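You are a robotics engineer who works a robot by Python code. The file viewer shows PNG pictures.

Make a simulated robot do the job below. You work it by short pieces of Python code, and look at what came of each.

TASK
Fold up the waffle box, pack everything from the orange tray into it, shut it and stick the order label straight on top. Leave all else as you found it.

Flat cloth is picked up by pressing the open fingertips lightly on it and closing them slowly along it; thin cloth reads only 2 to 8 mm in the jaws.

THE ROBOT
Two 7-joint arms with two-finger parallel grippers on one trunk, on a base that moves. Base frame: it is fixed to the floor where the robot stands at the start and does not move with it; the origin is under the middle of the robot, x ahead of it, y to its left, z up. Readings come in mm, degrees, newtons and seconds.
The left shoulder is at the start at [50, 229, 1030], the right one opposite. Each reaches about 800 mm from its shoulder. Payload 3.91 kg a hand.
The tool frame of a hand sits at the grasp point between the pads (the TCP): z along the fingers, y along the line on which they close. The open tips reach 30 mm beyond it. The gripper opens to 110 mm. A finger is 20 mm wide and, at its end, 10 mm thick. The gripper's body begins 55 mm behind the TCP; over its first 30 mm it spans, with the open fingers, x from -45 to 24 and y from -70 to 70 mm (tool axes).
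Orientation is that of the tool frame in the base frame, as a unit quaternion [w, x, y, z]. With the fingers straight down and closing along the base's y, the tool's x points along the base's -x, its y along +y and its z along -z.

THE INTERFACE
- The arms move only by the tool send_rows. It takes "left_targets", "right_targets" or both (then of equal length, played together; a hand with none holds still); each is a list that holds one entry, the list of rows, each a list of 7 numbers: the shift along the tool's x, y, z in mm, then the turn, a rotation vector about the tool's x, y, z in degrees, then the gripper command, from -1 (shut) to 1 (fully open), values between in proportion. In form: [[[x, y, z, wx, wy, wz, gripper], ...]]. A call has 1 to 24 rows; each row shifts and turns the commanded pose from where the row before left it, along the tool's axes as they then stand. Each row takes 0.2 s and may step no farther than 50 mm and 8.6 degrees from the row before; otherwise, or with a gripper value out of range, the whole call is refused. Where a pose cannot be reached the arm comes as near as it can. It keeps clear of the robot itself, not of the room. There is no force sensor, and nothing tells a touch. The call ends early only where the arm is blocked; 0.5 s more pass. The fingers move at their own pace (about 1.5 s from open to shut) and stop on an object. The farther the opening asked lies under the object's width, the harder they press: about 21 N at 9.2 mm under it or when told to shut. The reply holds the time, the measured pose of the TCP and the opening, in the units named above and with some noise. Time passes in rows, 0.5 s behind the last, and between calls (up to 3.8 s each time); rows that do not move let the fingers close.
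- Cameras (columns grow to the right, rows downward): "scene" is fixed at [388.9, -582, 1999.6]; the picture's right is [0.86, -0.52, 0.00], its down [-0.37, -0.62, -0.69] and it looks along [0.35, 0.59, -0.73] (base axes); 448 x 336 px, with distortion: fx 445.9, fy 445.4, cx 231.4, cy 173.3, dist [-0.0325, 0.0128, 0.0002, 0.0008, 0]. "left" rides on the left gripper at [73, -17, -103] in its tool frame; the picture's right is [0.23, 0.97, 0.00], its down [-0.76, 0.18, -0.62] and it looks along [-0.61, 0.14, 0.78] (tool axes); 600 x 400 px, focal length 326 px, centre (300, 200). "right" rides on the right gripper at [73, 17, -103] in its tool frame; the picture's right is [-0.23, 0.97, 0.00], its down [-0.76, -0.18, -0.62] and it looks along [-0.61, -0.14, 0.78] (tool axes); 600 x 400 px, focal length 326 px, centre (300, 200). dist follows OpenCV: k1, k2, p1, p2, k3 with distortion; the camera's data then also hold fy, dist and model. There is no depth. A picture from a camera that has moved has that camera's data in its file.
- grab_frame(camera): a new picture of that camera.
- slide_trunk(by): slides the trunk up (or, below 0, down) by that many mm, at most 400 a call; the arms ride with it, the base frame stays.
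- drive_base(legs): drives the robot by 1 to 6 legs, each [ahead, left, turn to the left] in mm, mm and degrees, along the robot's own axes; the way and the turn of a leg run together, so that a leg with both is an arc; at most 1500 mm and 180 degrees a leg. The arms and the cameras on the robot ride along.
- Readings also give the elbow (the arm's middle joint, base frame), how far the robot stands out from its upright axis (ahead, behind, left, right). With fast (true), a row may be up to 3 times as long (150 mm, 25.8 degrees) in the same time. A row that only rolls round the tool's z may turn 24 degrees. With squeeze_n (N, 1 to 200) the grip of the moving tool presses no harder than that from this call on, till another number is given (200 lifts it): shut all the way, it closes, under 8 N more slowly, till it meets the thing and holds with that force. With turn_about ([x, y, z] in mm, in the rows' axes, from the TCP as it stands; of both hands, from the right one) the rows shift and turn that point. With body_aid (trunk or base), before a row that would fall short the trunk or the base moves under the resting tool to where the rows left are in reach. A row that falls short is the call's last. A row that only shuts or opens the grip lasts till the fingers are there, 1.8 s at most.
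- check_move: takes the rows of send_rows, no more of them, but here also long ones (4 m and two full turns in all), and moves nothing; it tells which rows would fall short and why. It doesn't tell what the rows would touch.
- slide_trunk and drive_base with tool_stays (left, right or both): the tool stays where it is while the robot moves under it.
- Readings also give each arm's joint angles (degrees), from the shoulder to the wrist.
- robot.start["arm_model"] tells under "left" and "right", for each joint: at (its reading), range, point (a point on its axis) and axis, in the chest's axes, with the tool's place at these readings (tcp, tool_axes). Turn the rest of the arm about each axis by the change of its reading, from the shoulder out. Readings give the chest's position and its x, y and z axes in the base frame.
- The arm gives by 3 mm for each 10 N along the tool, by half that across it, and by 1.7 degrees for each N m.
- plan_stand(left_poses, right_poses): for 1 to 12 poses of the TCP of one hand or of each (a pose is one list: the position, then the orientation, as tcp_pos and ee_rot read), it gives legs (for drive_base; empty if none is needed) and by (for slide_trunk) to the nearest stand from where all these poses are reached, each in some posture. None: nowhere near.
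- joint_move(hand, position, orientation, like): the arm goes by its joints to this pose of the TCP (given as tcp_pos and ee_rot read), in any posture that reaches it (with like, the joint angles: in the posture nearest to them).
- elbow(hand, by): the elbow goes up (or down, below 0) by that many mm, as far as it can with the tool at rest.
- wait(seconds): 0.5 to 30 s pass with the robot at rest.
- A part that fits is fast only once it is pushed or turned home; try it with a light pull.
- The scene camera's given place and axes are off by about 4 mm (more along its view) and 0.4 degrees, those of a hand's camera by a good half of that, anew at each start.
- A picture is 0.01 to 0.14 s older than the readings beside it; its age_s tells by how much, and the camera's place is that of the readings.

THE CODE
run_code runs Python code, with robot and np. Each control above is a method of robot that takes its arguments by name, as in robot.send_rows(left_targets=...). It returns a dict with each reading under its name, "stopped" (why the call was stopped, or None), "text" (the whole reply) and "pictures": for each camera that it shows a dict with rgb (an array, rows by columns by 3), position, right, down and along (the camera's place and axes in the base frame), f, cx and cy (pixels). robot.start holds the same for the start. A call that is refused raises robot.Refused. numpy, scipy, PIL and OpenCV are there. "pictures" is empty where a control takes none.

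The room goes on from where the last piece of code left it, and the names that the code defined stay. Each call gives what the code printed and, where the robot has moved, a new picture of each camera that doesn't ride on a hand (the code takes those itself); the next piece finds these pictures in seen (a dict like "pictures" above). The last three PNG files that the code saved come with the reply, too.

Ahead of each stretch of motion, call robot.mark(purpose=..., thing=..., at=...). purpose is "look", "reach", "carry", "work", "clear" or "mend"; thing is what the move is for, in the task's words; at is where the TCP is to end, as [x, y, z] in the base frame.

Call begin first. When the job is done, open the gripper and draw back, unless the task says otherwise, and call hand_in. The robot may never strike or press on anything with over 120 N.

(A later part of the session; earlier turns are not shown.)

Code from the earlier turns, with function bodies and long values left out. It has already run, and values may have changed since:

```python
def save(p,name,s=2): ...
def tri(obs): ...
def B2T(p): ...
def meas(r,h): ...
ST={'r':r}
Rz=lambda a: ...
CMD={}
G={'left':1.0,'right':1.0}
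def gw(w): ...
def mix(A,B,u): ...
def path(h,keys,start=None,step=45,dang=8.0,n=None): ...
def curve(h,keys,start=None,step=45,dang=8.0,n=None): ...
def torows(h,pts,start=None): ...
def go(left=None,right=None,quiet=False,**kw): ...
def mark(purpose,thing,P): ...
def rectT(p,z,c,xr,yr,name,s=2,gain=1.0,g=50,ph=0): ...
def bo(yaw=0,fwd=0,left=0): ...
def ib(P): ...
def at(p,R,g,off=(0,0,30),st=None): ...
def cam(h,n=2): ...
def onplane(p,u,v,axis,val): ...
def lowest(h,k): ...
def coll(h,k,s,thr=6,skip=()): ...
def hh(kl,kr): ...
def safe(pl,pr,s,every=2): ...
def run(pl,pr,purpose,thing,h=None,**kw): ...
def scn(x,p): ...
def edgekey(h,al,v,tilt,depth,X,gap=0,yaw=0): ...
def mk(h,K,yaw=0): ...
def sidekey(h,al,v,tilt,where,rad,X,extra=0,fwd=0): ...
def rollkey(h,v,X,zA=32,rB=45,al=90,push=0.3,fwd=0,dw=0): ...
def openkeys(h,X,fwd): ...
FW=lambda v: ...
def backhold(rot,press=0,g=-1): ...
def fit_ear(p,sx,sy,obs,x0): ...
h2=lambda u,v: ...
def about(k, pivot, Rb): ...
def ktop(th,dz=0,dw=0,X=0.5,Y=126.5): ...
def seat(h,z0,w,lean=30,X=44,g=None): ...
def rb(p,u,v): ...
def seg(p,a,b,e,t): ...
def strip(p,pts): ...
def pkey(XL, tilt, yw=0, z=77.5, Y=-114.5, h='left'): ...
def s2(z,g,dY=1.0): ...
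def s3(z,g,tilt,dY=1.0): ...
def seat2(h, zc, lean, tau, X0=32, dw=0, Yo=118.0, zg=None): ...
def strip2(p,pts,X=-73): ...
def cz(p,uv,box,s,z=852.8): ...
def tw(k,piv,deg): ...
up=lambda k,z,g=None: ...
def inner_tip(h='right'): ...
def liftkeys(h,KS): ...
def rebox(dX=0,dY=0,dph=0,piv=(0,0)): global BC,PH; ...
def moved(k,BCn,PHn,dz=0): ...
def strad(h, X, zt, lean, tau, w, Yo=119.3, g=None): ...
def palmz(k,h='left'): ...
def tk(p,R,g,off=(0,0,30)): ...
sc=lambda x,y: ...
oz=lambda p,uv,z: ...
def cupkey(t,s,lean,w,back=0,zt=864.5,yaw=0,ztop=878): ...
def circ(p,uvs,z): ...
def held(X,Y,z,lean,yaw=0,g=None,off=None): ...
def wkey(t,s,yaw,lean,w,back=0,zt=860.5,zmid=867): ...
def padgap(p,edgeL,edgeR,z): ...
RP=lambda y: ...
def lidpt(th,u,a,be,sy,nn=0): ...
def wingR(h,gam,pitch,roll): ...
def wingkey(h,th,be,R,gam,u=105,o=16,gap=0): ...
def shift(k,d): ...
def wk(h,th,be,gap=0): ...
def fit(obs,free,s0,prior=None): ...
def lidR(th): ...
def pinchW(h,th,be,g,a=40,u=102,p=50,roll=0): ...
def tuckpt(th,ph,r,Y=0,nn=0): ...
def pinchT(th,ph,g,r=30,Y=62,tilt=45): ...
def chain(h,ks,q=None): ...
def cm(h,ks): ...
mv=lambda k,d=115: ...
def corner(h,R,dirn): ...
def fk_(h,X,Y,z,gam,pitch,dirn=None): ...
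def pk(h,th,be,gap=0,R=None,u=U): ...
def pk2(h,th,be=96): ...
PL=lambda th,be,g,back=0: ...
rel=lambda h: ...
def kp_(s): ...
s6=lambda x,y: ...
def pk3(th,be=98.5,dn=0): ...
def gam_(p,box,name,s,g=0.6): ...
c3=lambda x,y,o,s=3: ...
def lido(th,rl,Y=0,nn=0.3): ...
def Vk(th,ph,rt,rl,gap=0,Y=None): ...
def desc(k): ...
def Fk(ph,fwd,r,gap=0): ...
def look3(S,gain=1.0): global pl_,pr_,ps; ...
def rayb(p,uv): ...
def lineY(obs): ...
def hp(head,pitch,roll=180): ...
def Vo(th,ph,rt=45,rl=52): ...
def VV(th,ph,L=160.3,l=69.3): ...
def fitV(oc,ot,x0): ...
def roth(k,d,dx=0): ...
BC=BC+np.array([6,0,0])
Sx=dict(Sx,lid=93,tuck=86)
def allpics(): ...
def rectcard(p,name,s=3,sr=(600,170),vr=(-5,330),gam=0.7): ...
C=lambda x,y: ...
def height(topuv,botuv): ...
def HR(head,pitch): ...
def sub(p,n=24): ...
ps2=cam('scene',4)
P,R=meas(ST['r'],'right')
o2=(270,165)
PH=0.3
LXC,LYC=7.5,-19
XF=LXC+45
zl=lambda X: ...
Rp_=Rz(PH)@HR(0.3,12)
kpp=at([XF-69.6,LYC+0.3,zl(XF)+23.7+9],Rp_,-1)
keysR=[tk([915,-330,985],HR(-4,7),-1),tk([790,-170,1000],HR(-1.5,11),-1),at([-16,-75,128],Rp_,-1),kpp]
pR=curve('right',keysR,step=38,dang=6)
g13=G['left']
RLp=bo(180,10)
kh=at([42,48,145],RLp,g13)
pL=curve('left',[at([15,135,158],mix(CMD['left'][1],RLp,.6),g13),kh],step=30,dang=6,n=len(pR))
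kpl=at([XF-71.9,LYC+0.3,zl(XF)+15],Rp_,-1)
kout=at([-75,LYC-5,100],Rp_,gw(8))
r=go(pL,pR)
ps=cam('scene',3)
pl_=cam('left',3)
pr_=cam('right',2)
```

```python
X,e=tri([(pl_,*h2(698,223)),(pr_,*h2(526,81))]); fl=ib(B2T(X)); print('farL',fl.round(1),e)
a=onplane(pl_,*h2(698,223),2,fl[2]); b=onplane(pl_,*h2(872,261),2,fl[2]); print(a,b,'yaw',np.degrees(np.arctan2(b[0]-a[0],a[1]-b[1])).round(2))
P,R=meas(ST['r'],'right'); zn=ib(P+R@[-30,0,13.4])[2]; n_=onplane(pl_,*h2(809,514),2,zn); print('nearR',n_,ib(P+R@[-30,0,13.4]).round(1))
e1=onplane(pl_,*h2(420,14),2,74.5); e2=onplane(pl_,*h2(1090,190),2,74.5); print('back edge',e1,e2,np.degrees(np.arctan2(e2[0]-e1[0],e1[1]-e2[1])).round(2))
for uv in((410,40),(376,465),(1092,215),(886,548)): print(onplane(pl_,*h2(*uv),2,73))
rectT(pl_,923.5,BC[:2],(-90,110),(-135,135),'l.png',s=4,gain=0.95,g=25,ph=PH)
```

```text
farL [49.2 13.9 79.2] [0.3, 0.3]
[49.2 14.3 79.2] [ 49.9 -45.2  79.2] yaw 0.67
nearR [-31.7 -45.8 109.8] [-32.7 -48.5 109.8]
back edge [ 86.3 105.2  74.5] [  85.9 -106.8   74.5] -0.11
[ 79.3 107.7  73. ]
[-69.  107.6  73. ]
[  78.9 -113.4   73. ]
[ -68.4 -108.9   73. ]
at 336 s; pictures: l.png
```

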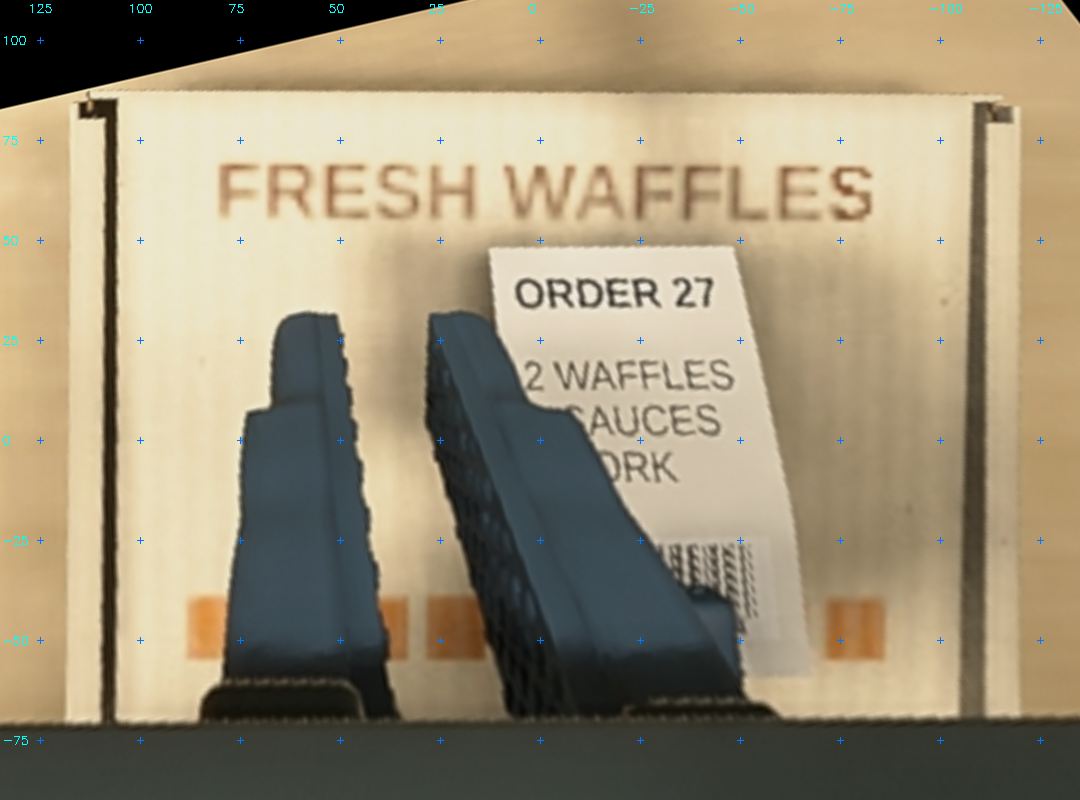

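```python
Rp2=Rz(-0.5)@Rp_
kt=at([-14.3,-22.2,101.5],Rp2,-1); kpl=at([-19,-22.2,89.5],Rp2,-1)
pR=path('right',[kt+(4,)])+path('right',[kpl+(4,)],start=kt)
def LP(X,z,Y=-19.5): return at([X,Y,z],RLp,g13,(-10,0,30))
pL=curve('left',[LP(40,-0+112,-8),LP(41,90)],step=20,n=len(pR))
safe(pL,pR,Sx,every=1)
r=run(pL,pR,'carry','order label',h='right')
pl_=cam('left',3); pr_=cam('right',2); ps=cam('scene',2)
save(pl_,'l.png'); save(pr_,'r.png'); gam_(ps,(110,150,220,250),'s.png',9,0.6)
```

```text
rows 6 hand-hand 54.5 low {'left': 90.0, 'right': 38.7} near {('right', 'lid'): (6.0, 'f-', 5), ('right', 'tuck'): (7.2, 'f-', 5)}
["left joints allow a turn about the tool's z of: [230.0, -110.0]", "right joints allow a turn about the tool's z of: [280.0, -50.0]"]
left tip [795.6  48.5 942.3] dev [1.3 0.8 0.6] rot [-0.   0.1  0. ] w 13.0 q [102, -1, -116, 64, -76, 68, 62]
right tip [726.4  44.2 940. ] dev [ 1.8 -0.5  0.4] rot [-0.1 -0.3 -0. ] w 0.2 q [73, 18, -114, 115, -13, -100, -159]
t 337.6 stopped None chest [ 233.1   77.9 1183.3]
at 338 s; pictures: scene, l.png, r.png, s.png
```

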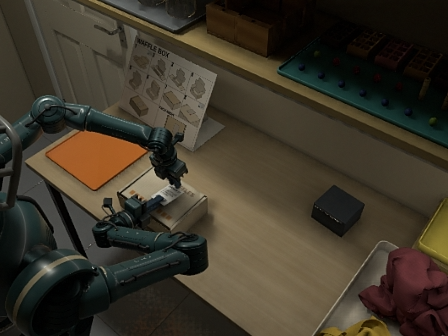

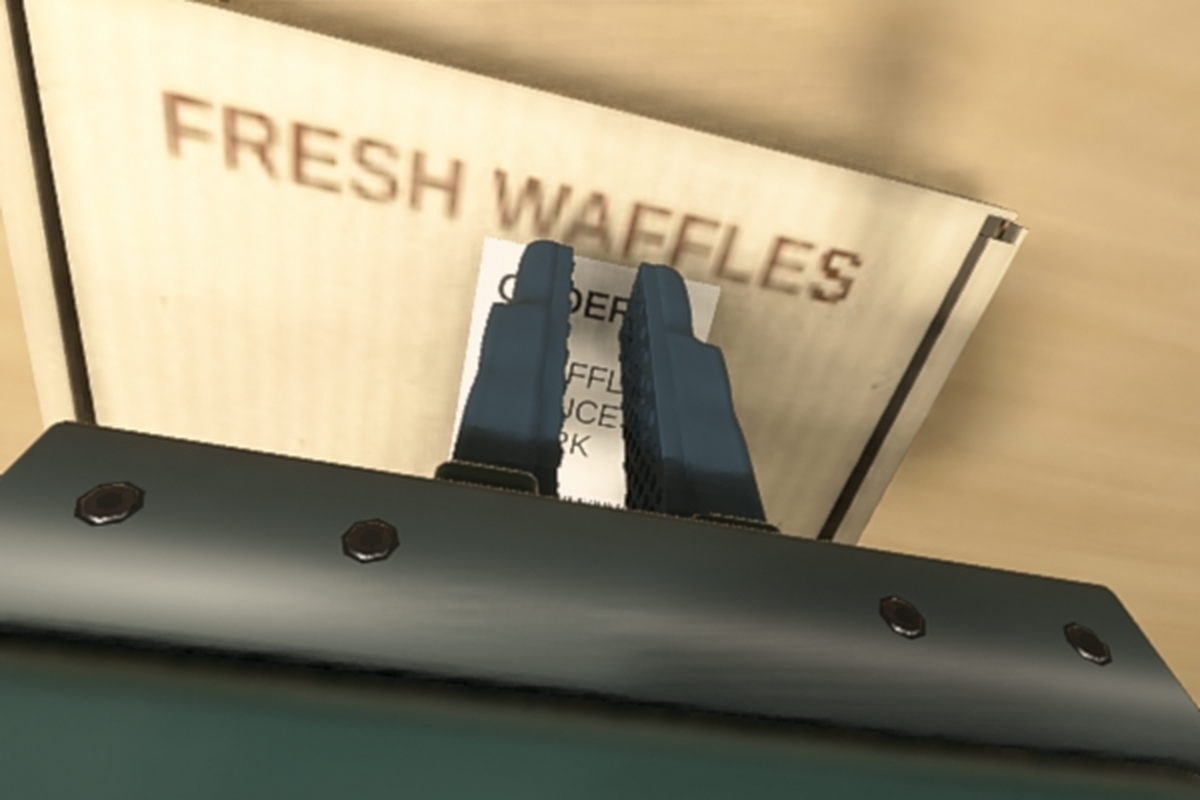

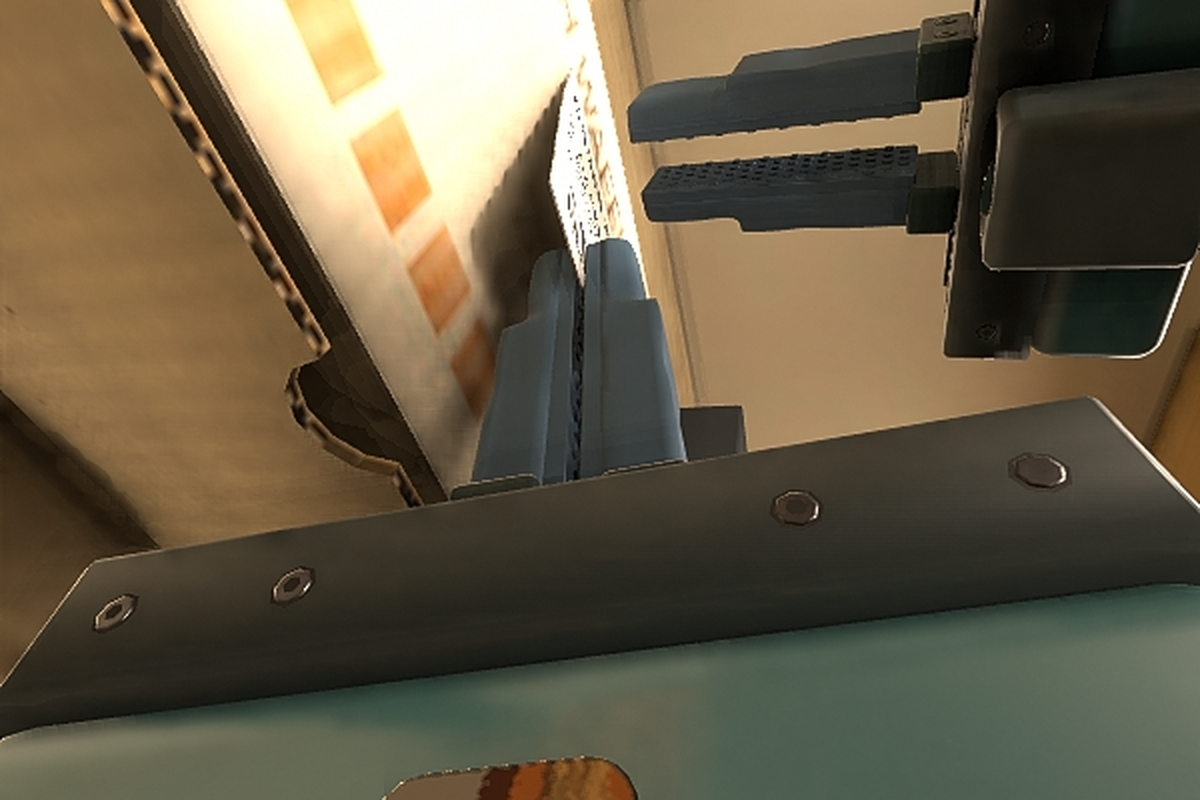

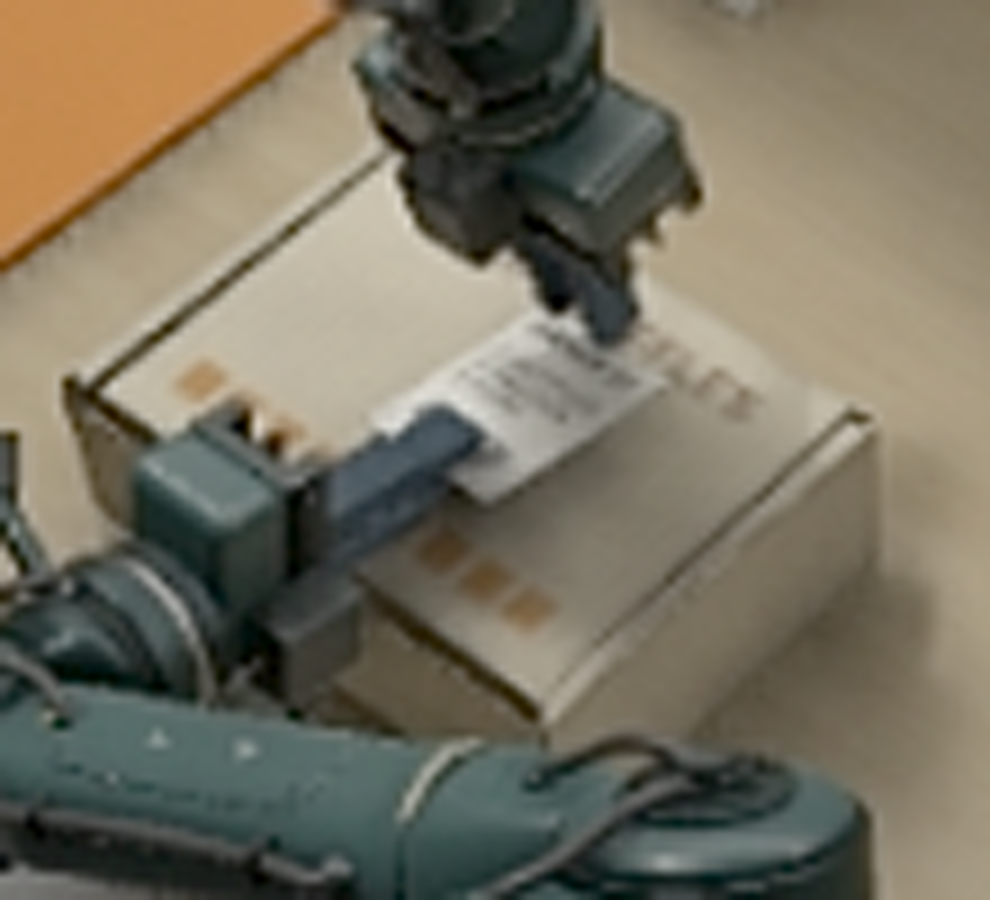

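```python
a=onplane(pl_,*h2(484,237),2,74); b=onplane(pl_,*h2(720,287),2,74); print(a,b,'yaw',np.degrees(np.arctan2(b[0]-a[0],a[1]-b[1])).round(2))
e1=onplane(pl_,*h2(230,5),2,74.5); e2=onplane(pl_,*h2(1015,211),2,74.5); print('back edge',e1,e2,np.degrees(np.arctan2(e2[0]-e1[0],e1[1]-e2[1])).round(2))
rectT(pl_,924,BC[:2],(-20,110),(-135,135),'l.png',s=5,gain=0.95,g=25,ph=PH)
```

```text
[52.2  7.7 74. ] [ 52.5 -51.7  74. ] yaw 0.29
back edge [87.8 63.7 74.5] [  86.1 -115.2   74.5] -0.54
at 338 s; pictures: l.png
```

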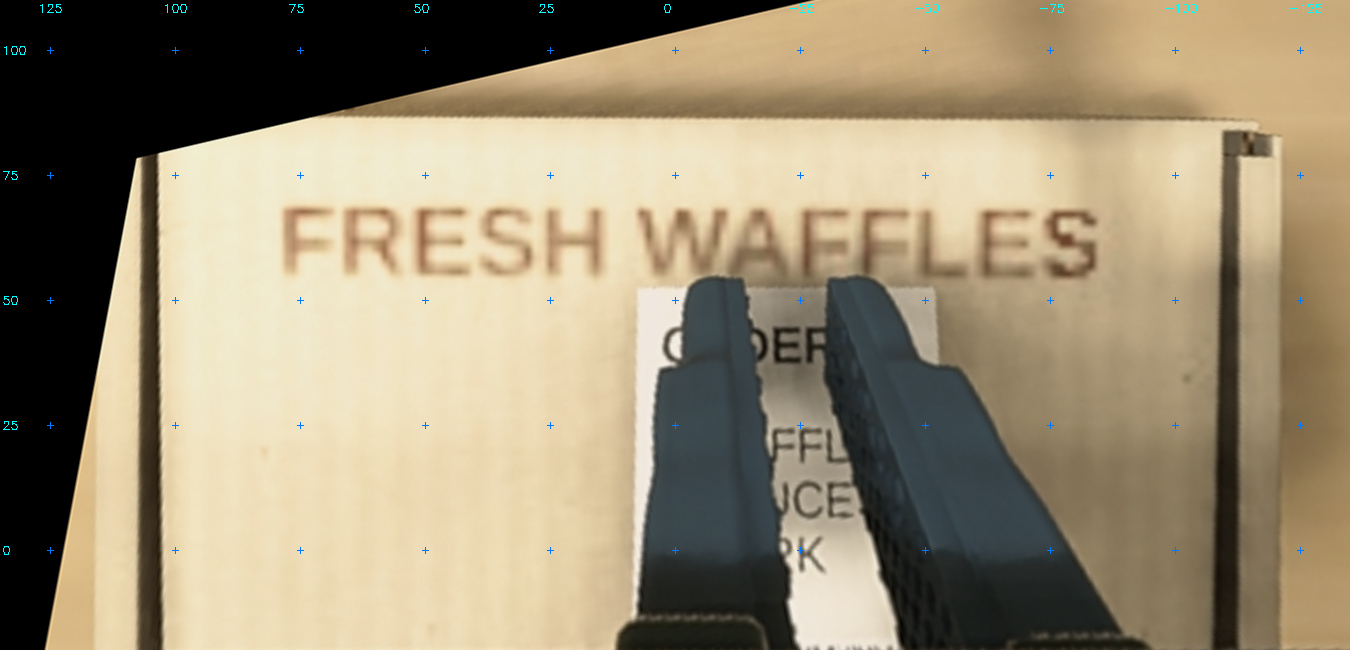

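```python
YL=-21.5
pL=[LP(41.5,82,YL),LP(41.5,76,YL),LP(41.5,72.5,YL),LP(41.5,70.5,YL),LP(41.5,70.5,YL)]
r=run(pL,None,'work','order label'); print(lowest('left',(*meas(r,'left'),g13)))
pl_=cam('left',2); pr_=cam('right',2)
save(pl_,'l.png'); gam_(pr_,(200,0,400,200),'r.png',6,1.3)
```

```text
["left joints allow a turn about the tool's z of: [230.0, -110.0]"]
left tip [795.9  45.1 927.1] dev [ 1.1 -0.7  4.9] rot [-0.   0.1 -0.1] w 13.0 q [100, -1, -116, 62, -77, 67, 62]
right tip [726.9  44.1 939.7] dev [ 2.3 -0.6  0.1] rot [-0.1 -0.3 -0. ] w 0.2 q [73, 18, -114, 115, -13, -100, -159]
t 338.7 stopped None chest [ 232.7   78.1 1183.4]
{'f+': 75.4, 'f-': 75.4, 'body': 153.1, 'wrist': 197.4, 'cam': 207.6, 'brk': 221.1}
at 339 s; pictures: scene, l.png, r.png
```

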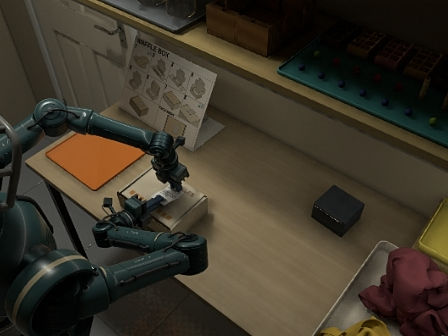

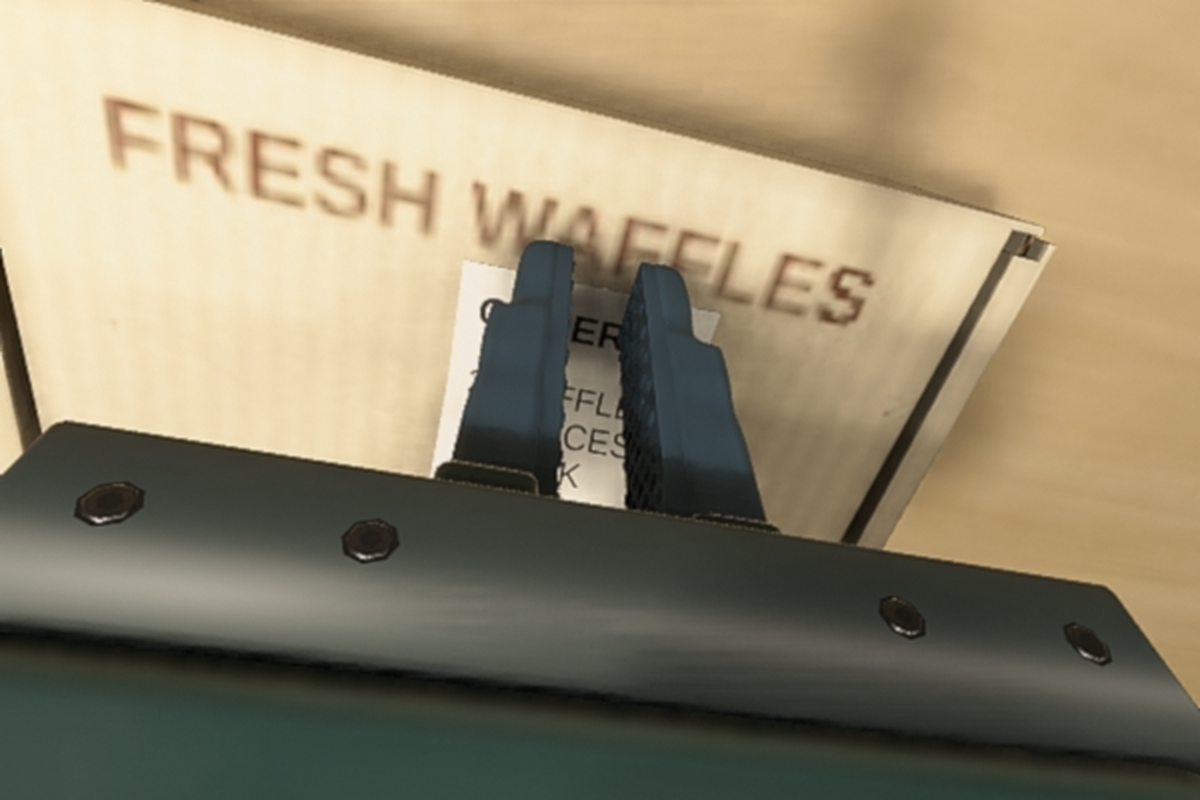

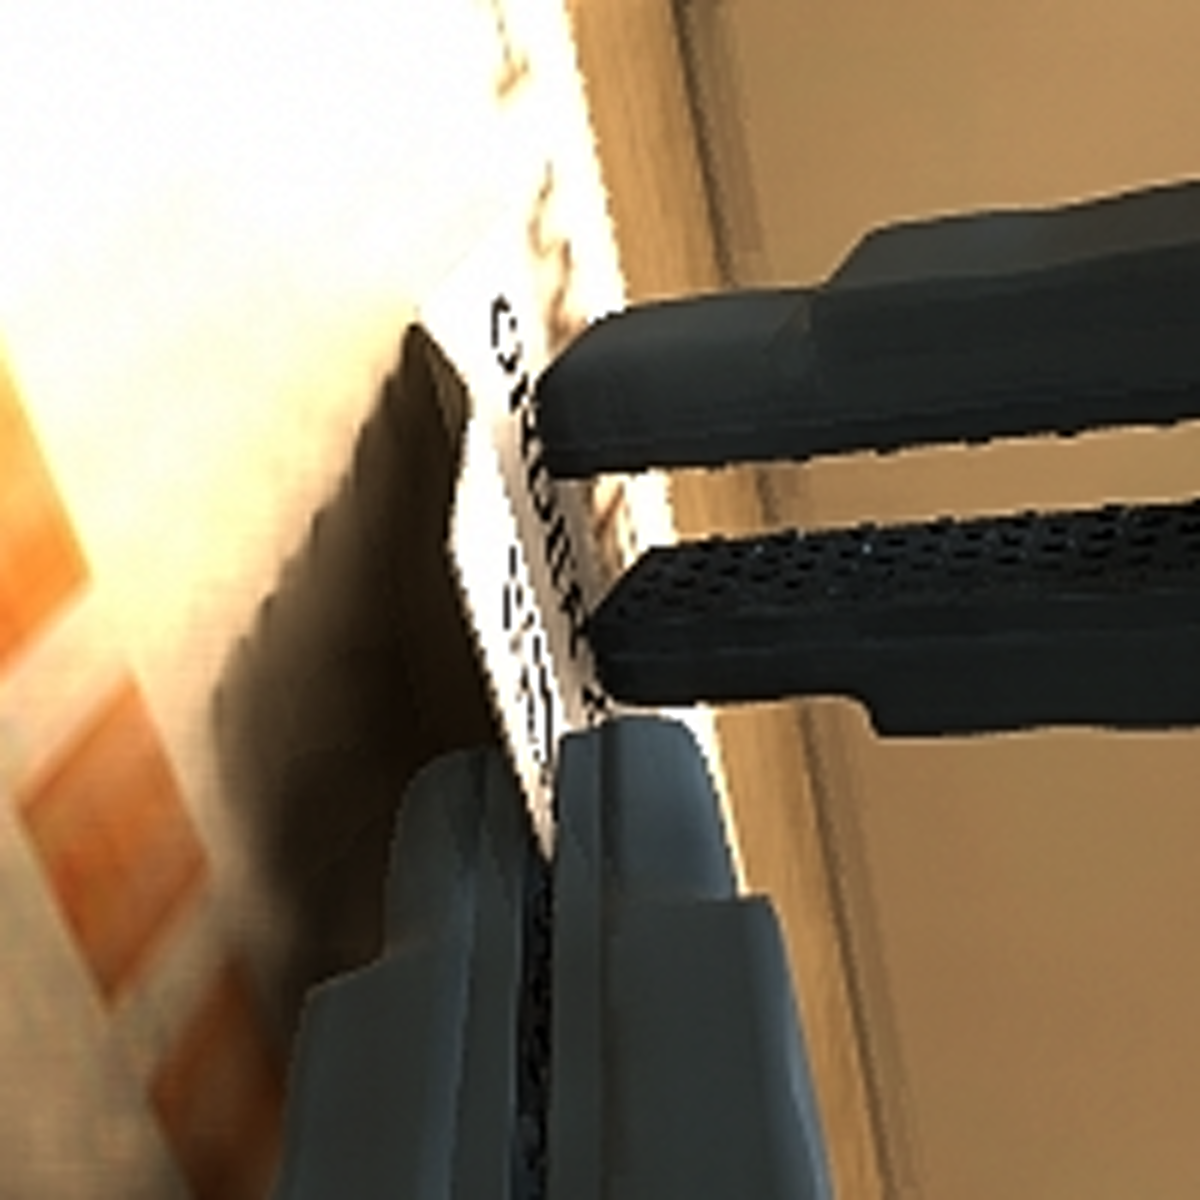

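```python
g8=gw(8); ko=shift(kpl,[0,0,2.5]); ko=(ko[0],ko[1],g8)
pR=[ko,ko]+path('right',[at([-42,-22.2,93],Rp2,g8,st=9),at([-80,-26,102],Rp2,g8,st=20)],start=ko)
print([min(min(c.values()) for c in coll('right',k,Sx,50).values()) for k in pR])
r=run(None,pR,'clear','order label')
pl_=cam('left',2); pr_=cam('right',2); ps=cam('scene',2)
save(pl_,'l.png'); gam_(pr_,(130,0,400,200),'r.png',5,1.6); gam_(ps,(110,150,220,250),'s.png',9,0.6)
```

```text
[4.7, 4.7, 5.0, 5.3, 5.6, 10.2, 15.0]
["right joints allow a turn about the tool's z of: [280.0, -60.0]"]
left tip [795.9  45.2 927.1] dev [ 1.1 -0.7  4.9] rot [ 0.1  0.1 -0.1] w 13.0 q [100, -1, -116, 62, -77, 67, 62]
right tip [665.4  39.6 949.7] dev [ 1.8 -1.  -2.4] rot [-0.1 -0.3 -0. ] w 8.6 q [71, 17, -116, 126, -15, -112, -160]
t 340.7 stopped None chest [ 232.7   78.8 1183.1]
at 341 s; pictures: scene, l.png, r.png, s.png
```

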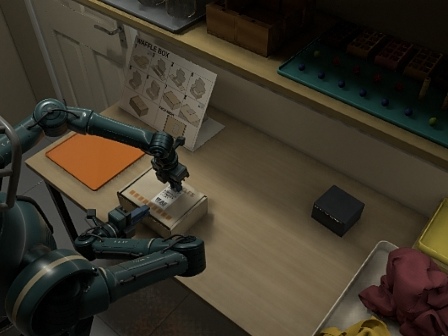

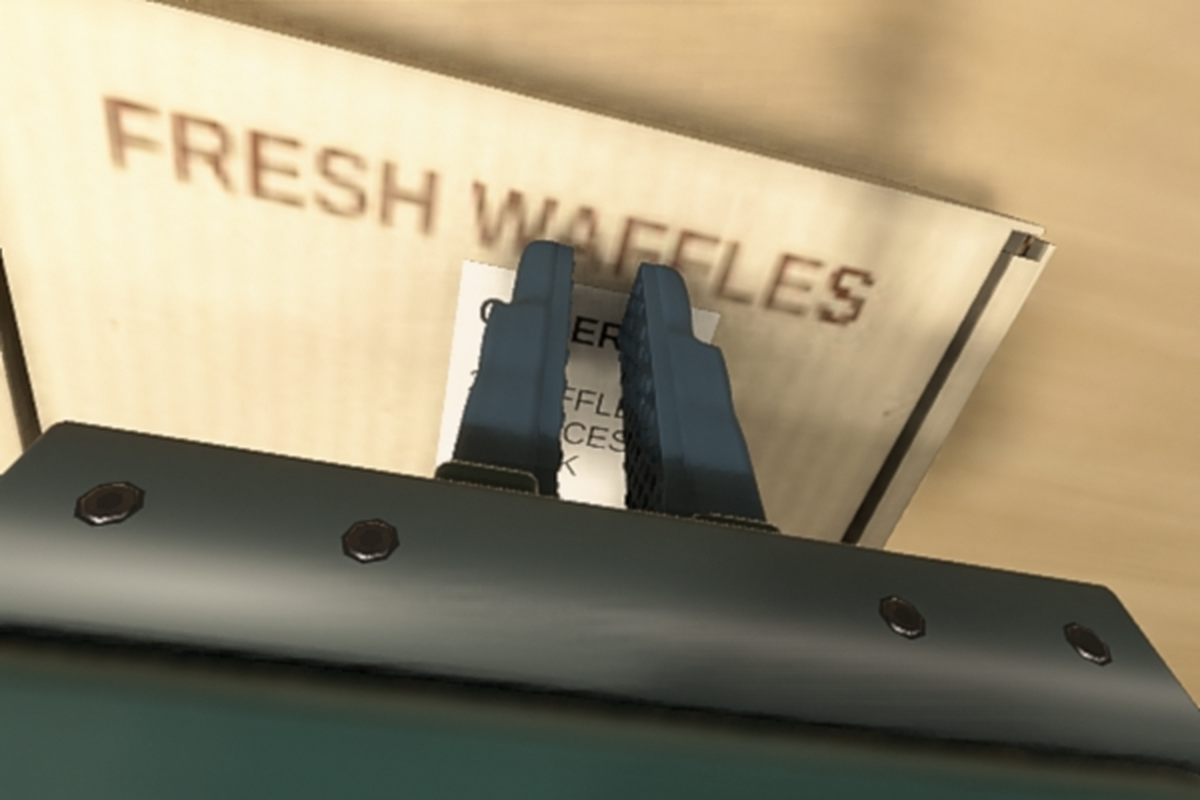

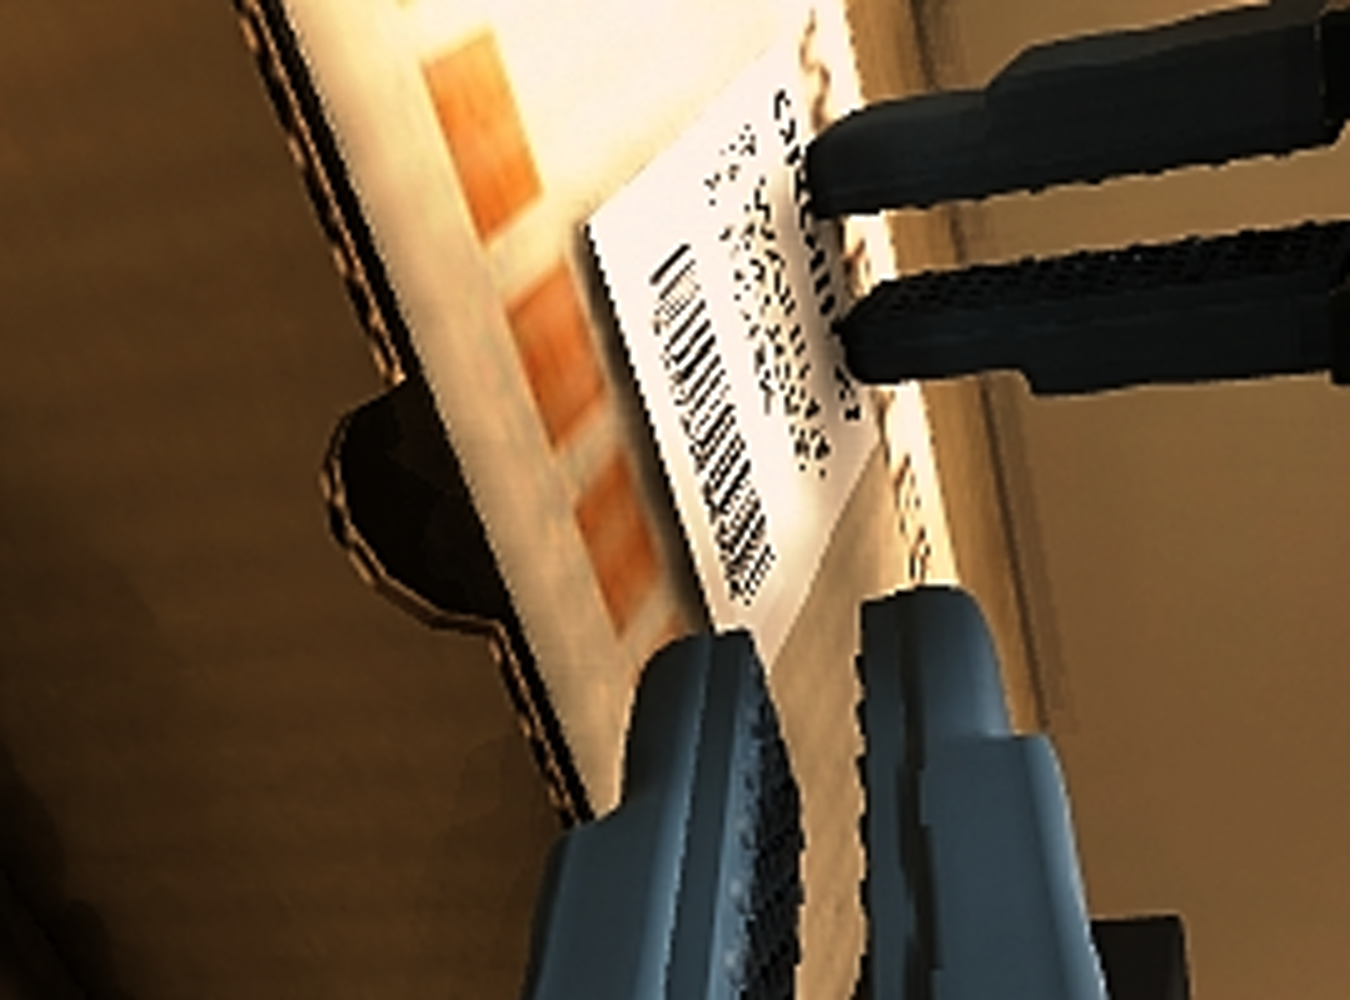

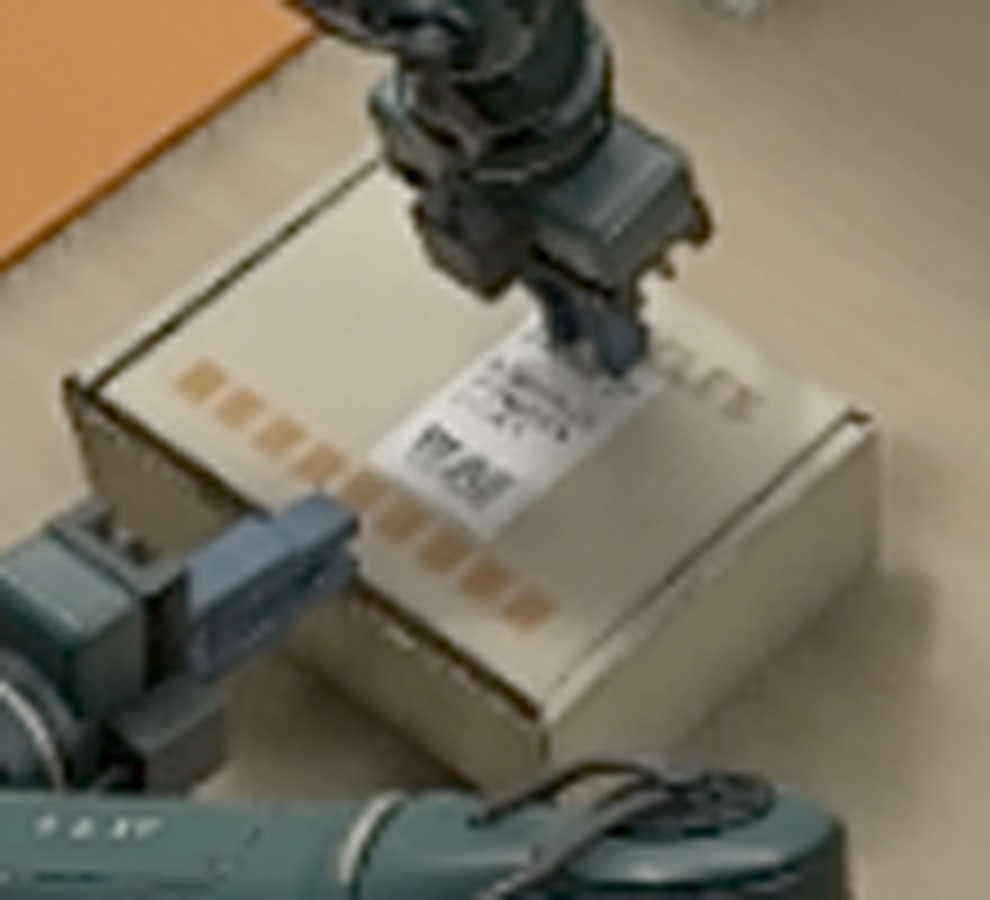

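```python
zc=lambda X:72.0-(41.5-X)*0.023
pL=[LP(X,zc(X),YL) for X in (37,30,22,14,7)]
print(hh(LP(-29,70,YL),(*CMD['right'],g8)))
r=run(pL,None,'work','order label'); print(lowest('left',(*meas(r,'left'),g13)))
pl_=cam('left',2); pr_=cam('right',2)
rectT(pl_,924,BC[:2],(-60,110),(-135,135),'l.png',s=4,gain=0.95,g=25,ph=PH); gam_(pr_,(130,0,400,200),'r.png',5,1.6)
```

```text
29.6
["left joints allow a turn about the tool's z of: [240.0, -110.0]"]
left tip [762.3  45.5 926.9] dev [ 1.8 -0.1  3.9] rot [-0.1 -0.2 -0.1] w 13.0 q [103, 1, -117, 74, -79, 65, 70]
right tip [666.3  40.  952.2] dev [ 2.7 -0.6  0.2] rot [-0.  -0.1 -0. ] w 8.6 q [71, 17, -116, 125, -15, -112, -160]
t 342.1 stopped None chest [ 233.    78.8 1183.1]
{'f+': 75.1, 'f-': 75.1, 'body': 152.4, 'wrist': 196.7, 'cam': 207.5, 'brk': 220.8}
at 342 s; pictures: scene, l.png, r.png
```

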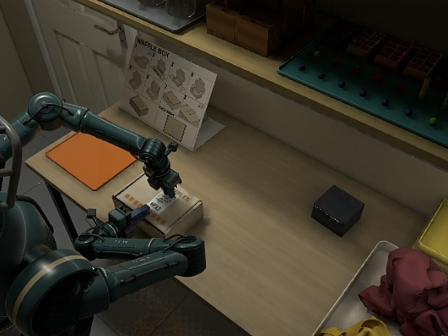

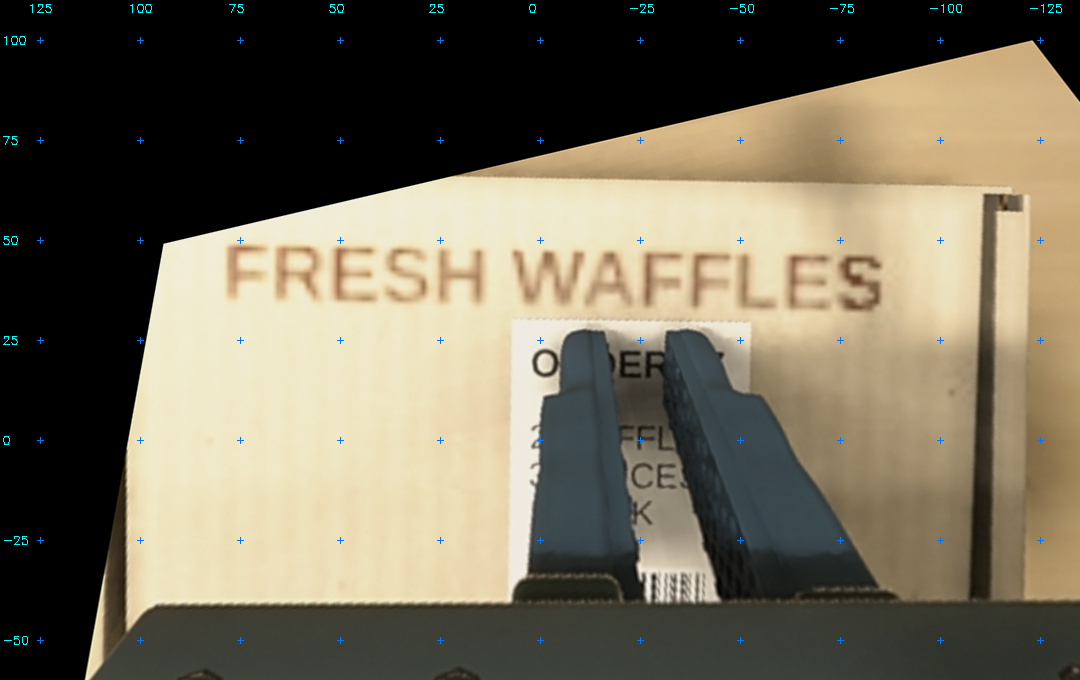

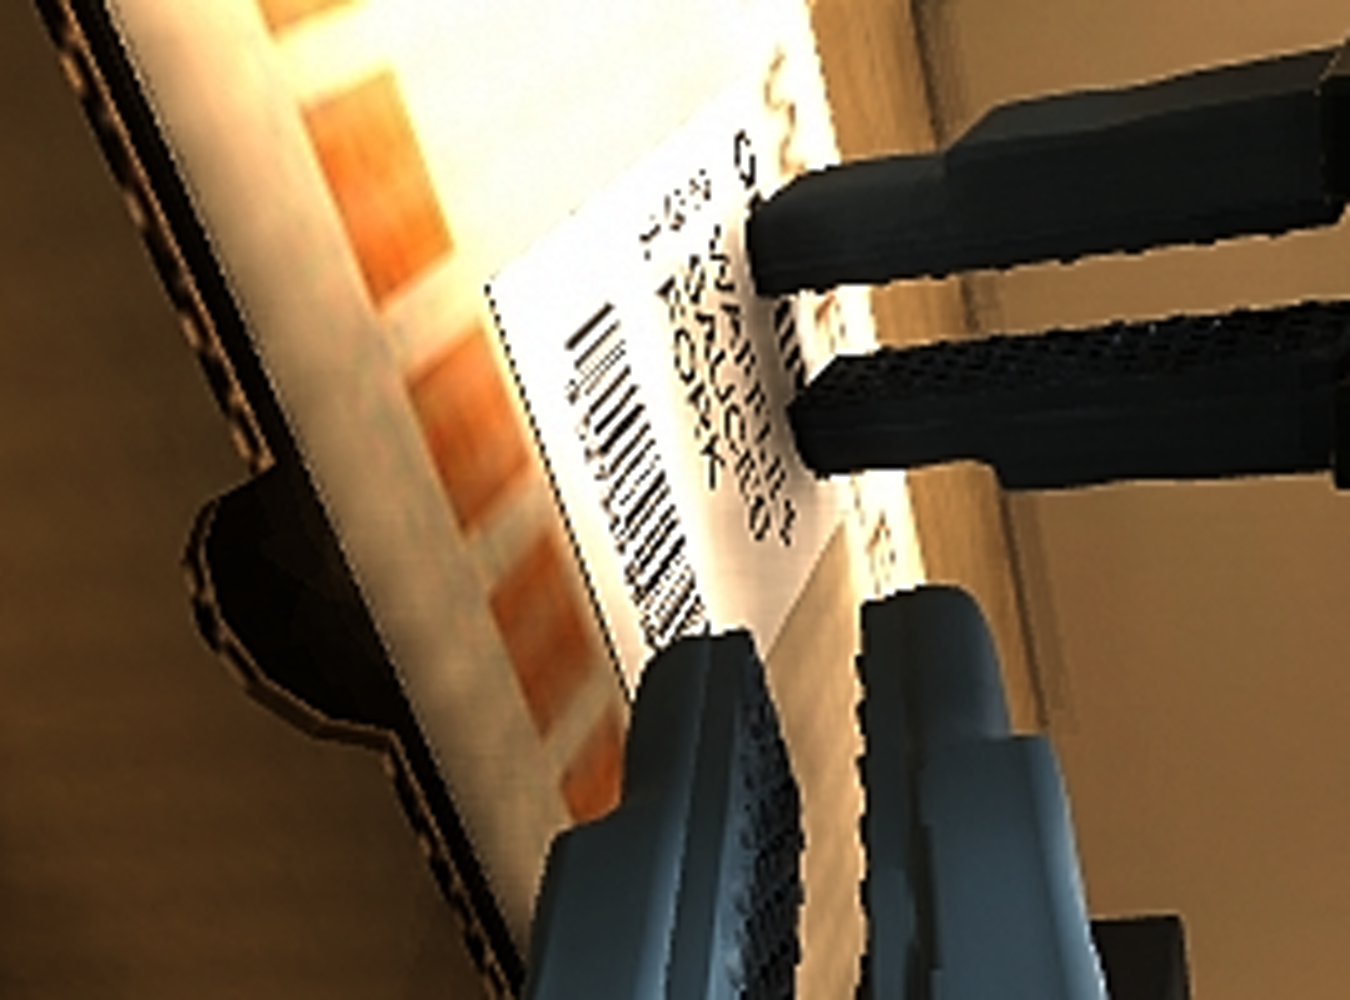

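```python
BC=BC+np.array([-22,-1,0]); PH=-0.4; YL=-20.5
kn=(*CMD['left'],g13); print(ib(kn[0]+kn[1]@[-10,0,30]).round(1))
def dab(X): 
    z=75.0-(31-X)*0.02
    return [LP(X+5,z+6,YL),LP(X,z+2,YL),LP(X-0.5,z-2,YL),LP(X-0.5,z-4.3,YL),LP(X-0.5,z-4.3,YL),LP(X-0.5,z-4.3,YL)]
pL=[shift(kn,[1.5,0,6]),LP(26,82,YL)]+dab(6)
print(hh(LP(-24,70,YL),(*CMD['right'],g8)))
r=run(pL,None,'work','order label'); print(lowest('left',(*meas(r,'left'),g13)))
pl_=cam('left',2); pr_=cam('right',2)
rectT(pl_,924,BC[:2],(-60,110),(-135,135),'l.png',s=4,gain=0.95,g=25,ph=PH); gam_(pr_,(130,0,400,200),'r.png',5,1.6)
```

```text
[ 29.3 -20.3  71.2]
22.4
["left joints allow a turn about the tool's z of: [240.0, -100.0]"]
left tip [736.   44.7 925. ] dev [-0.5 -0.9  3.1] rot [0.1 0.1 0. ] w 13.0 q [106, 2, -119, 80, -78, 63, 74]
right tip [666.   40.  952.2] dev [ 2.4 -0.6  0.2] rot [-0.  -0.1 -0. ] w 8.6 q [71, 17, -116, 126, -15, -112, -160]
t 343.7 stopped None chest [ 232.1   77.8 1181.1]
{'f+': 73.3, 'f-': 73.3, 'body': 150.9, 'wrist': 195.3, 'cam': 205.6, 'brk': 219.1}
at 344 s; pictures: scene, l.png, r.png
```

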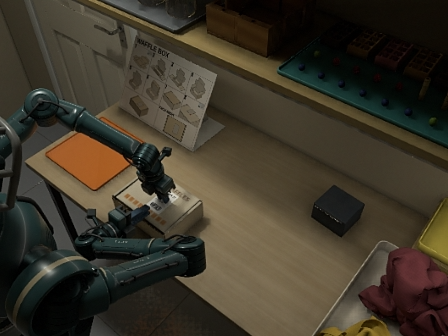

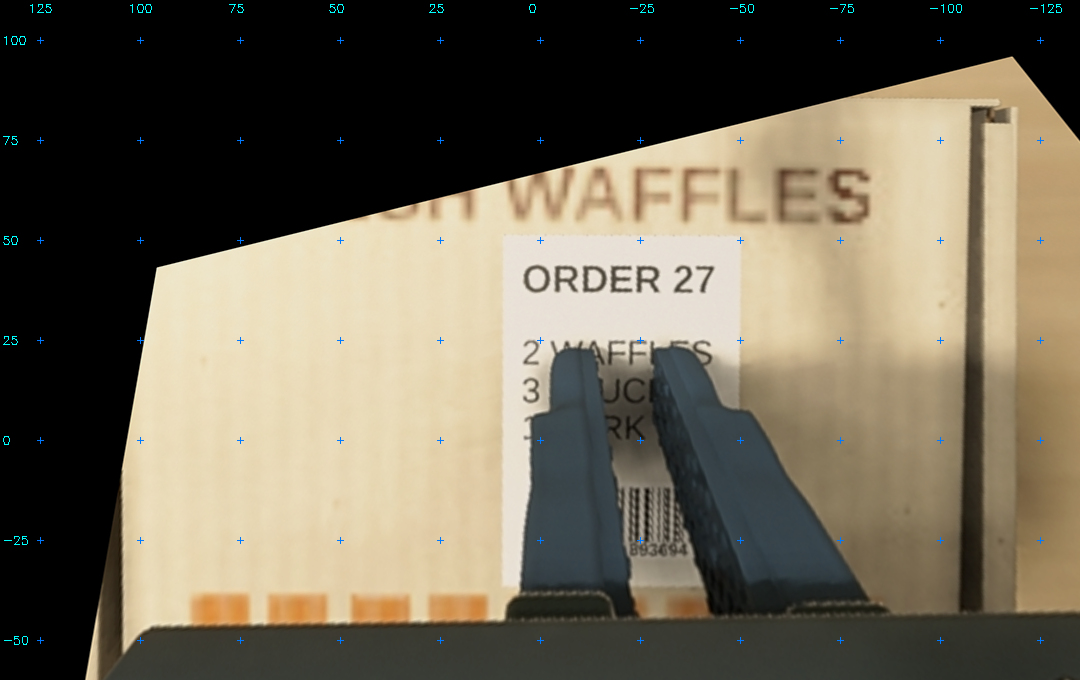

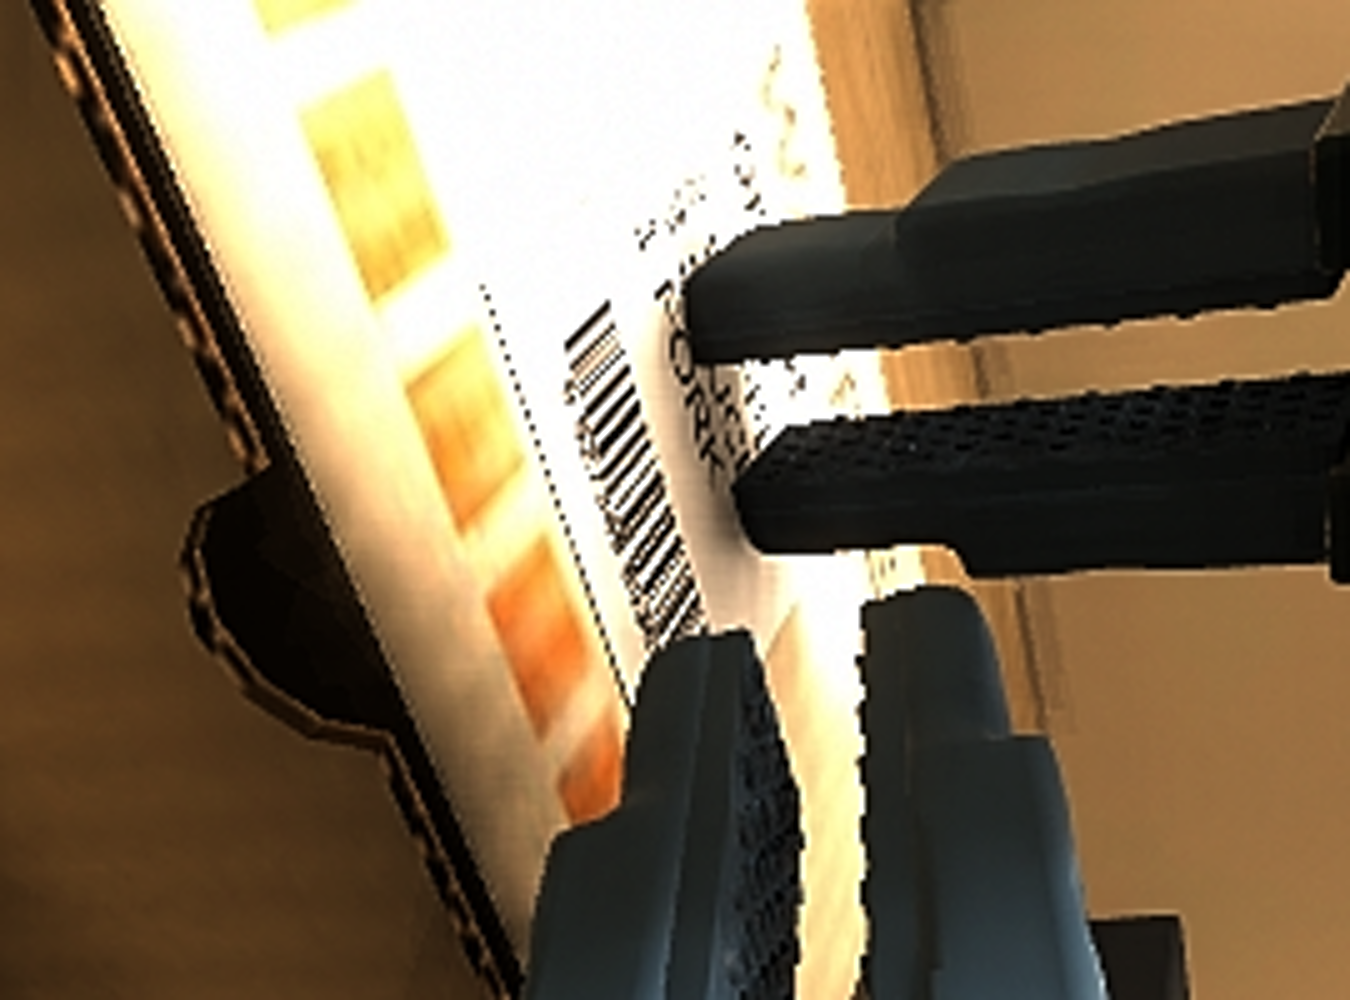

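```python
pL=[LP(5.5,68.5,YL)]*2+[LP(6,77,YL),LP(-2,81,YL),LP(-16,80,YL),LP(-22,75,YL),LP(-23,70.5,YL)]+[LP(-23,67.8,YL)]*3
r=run(pL,None,'work','order label'); print(lowest('left',(*meas(r,'left'),g13)))
pl_=cam('left',2); pr_=cam('right',2)
rectT(pl_,923,BC[:2],(-80,90),(-135,135),'l.png',s=4,gain=0.95,g=25,ph=PH); gam_(pr_,(130,0,400,200),'r.png',5,2.2)
```

```text
["left joints allow a turn about the tool's z of: [250.0, -90.0]"]
left tip [710.8  46.5 924.6] dev [2.6 0.8 5. ] rot [ 0.  -0.2  0. ] w 13.0 q [108, 3, -119, 87, -80, 62, 80]
right tip [665.9  40.2 952.2] dev [ 2.3 -0.3  0.2] rot [-0.  -0.1 -0. ] w 8.6 q [71, 17, -116, 126, -15, -112, -160]
t 345.8 stopped None chest [ 232.    78.1 1181.1]
{'f+': 72.8, 'f-': 72.8, 'body': 150.3, 'wrist': 194.6, 'cam': 205.2, 'brk': 218.6}
at 346 s; pictures: scene, l.png, r.png
```

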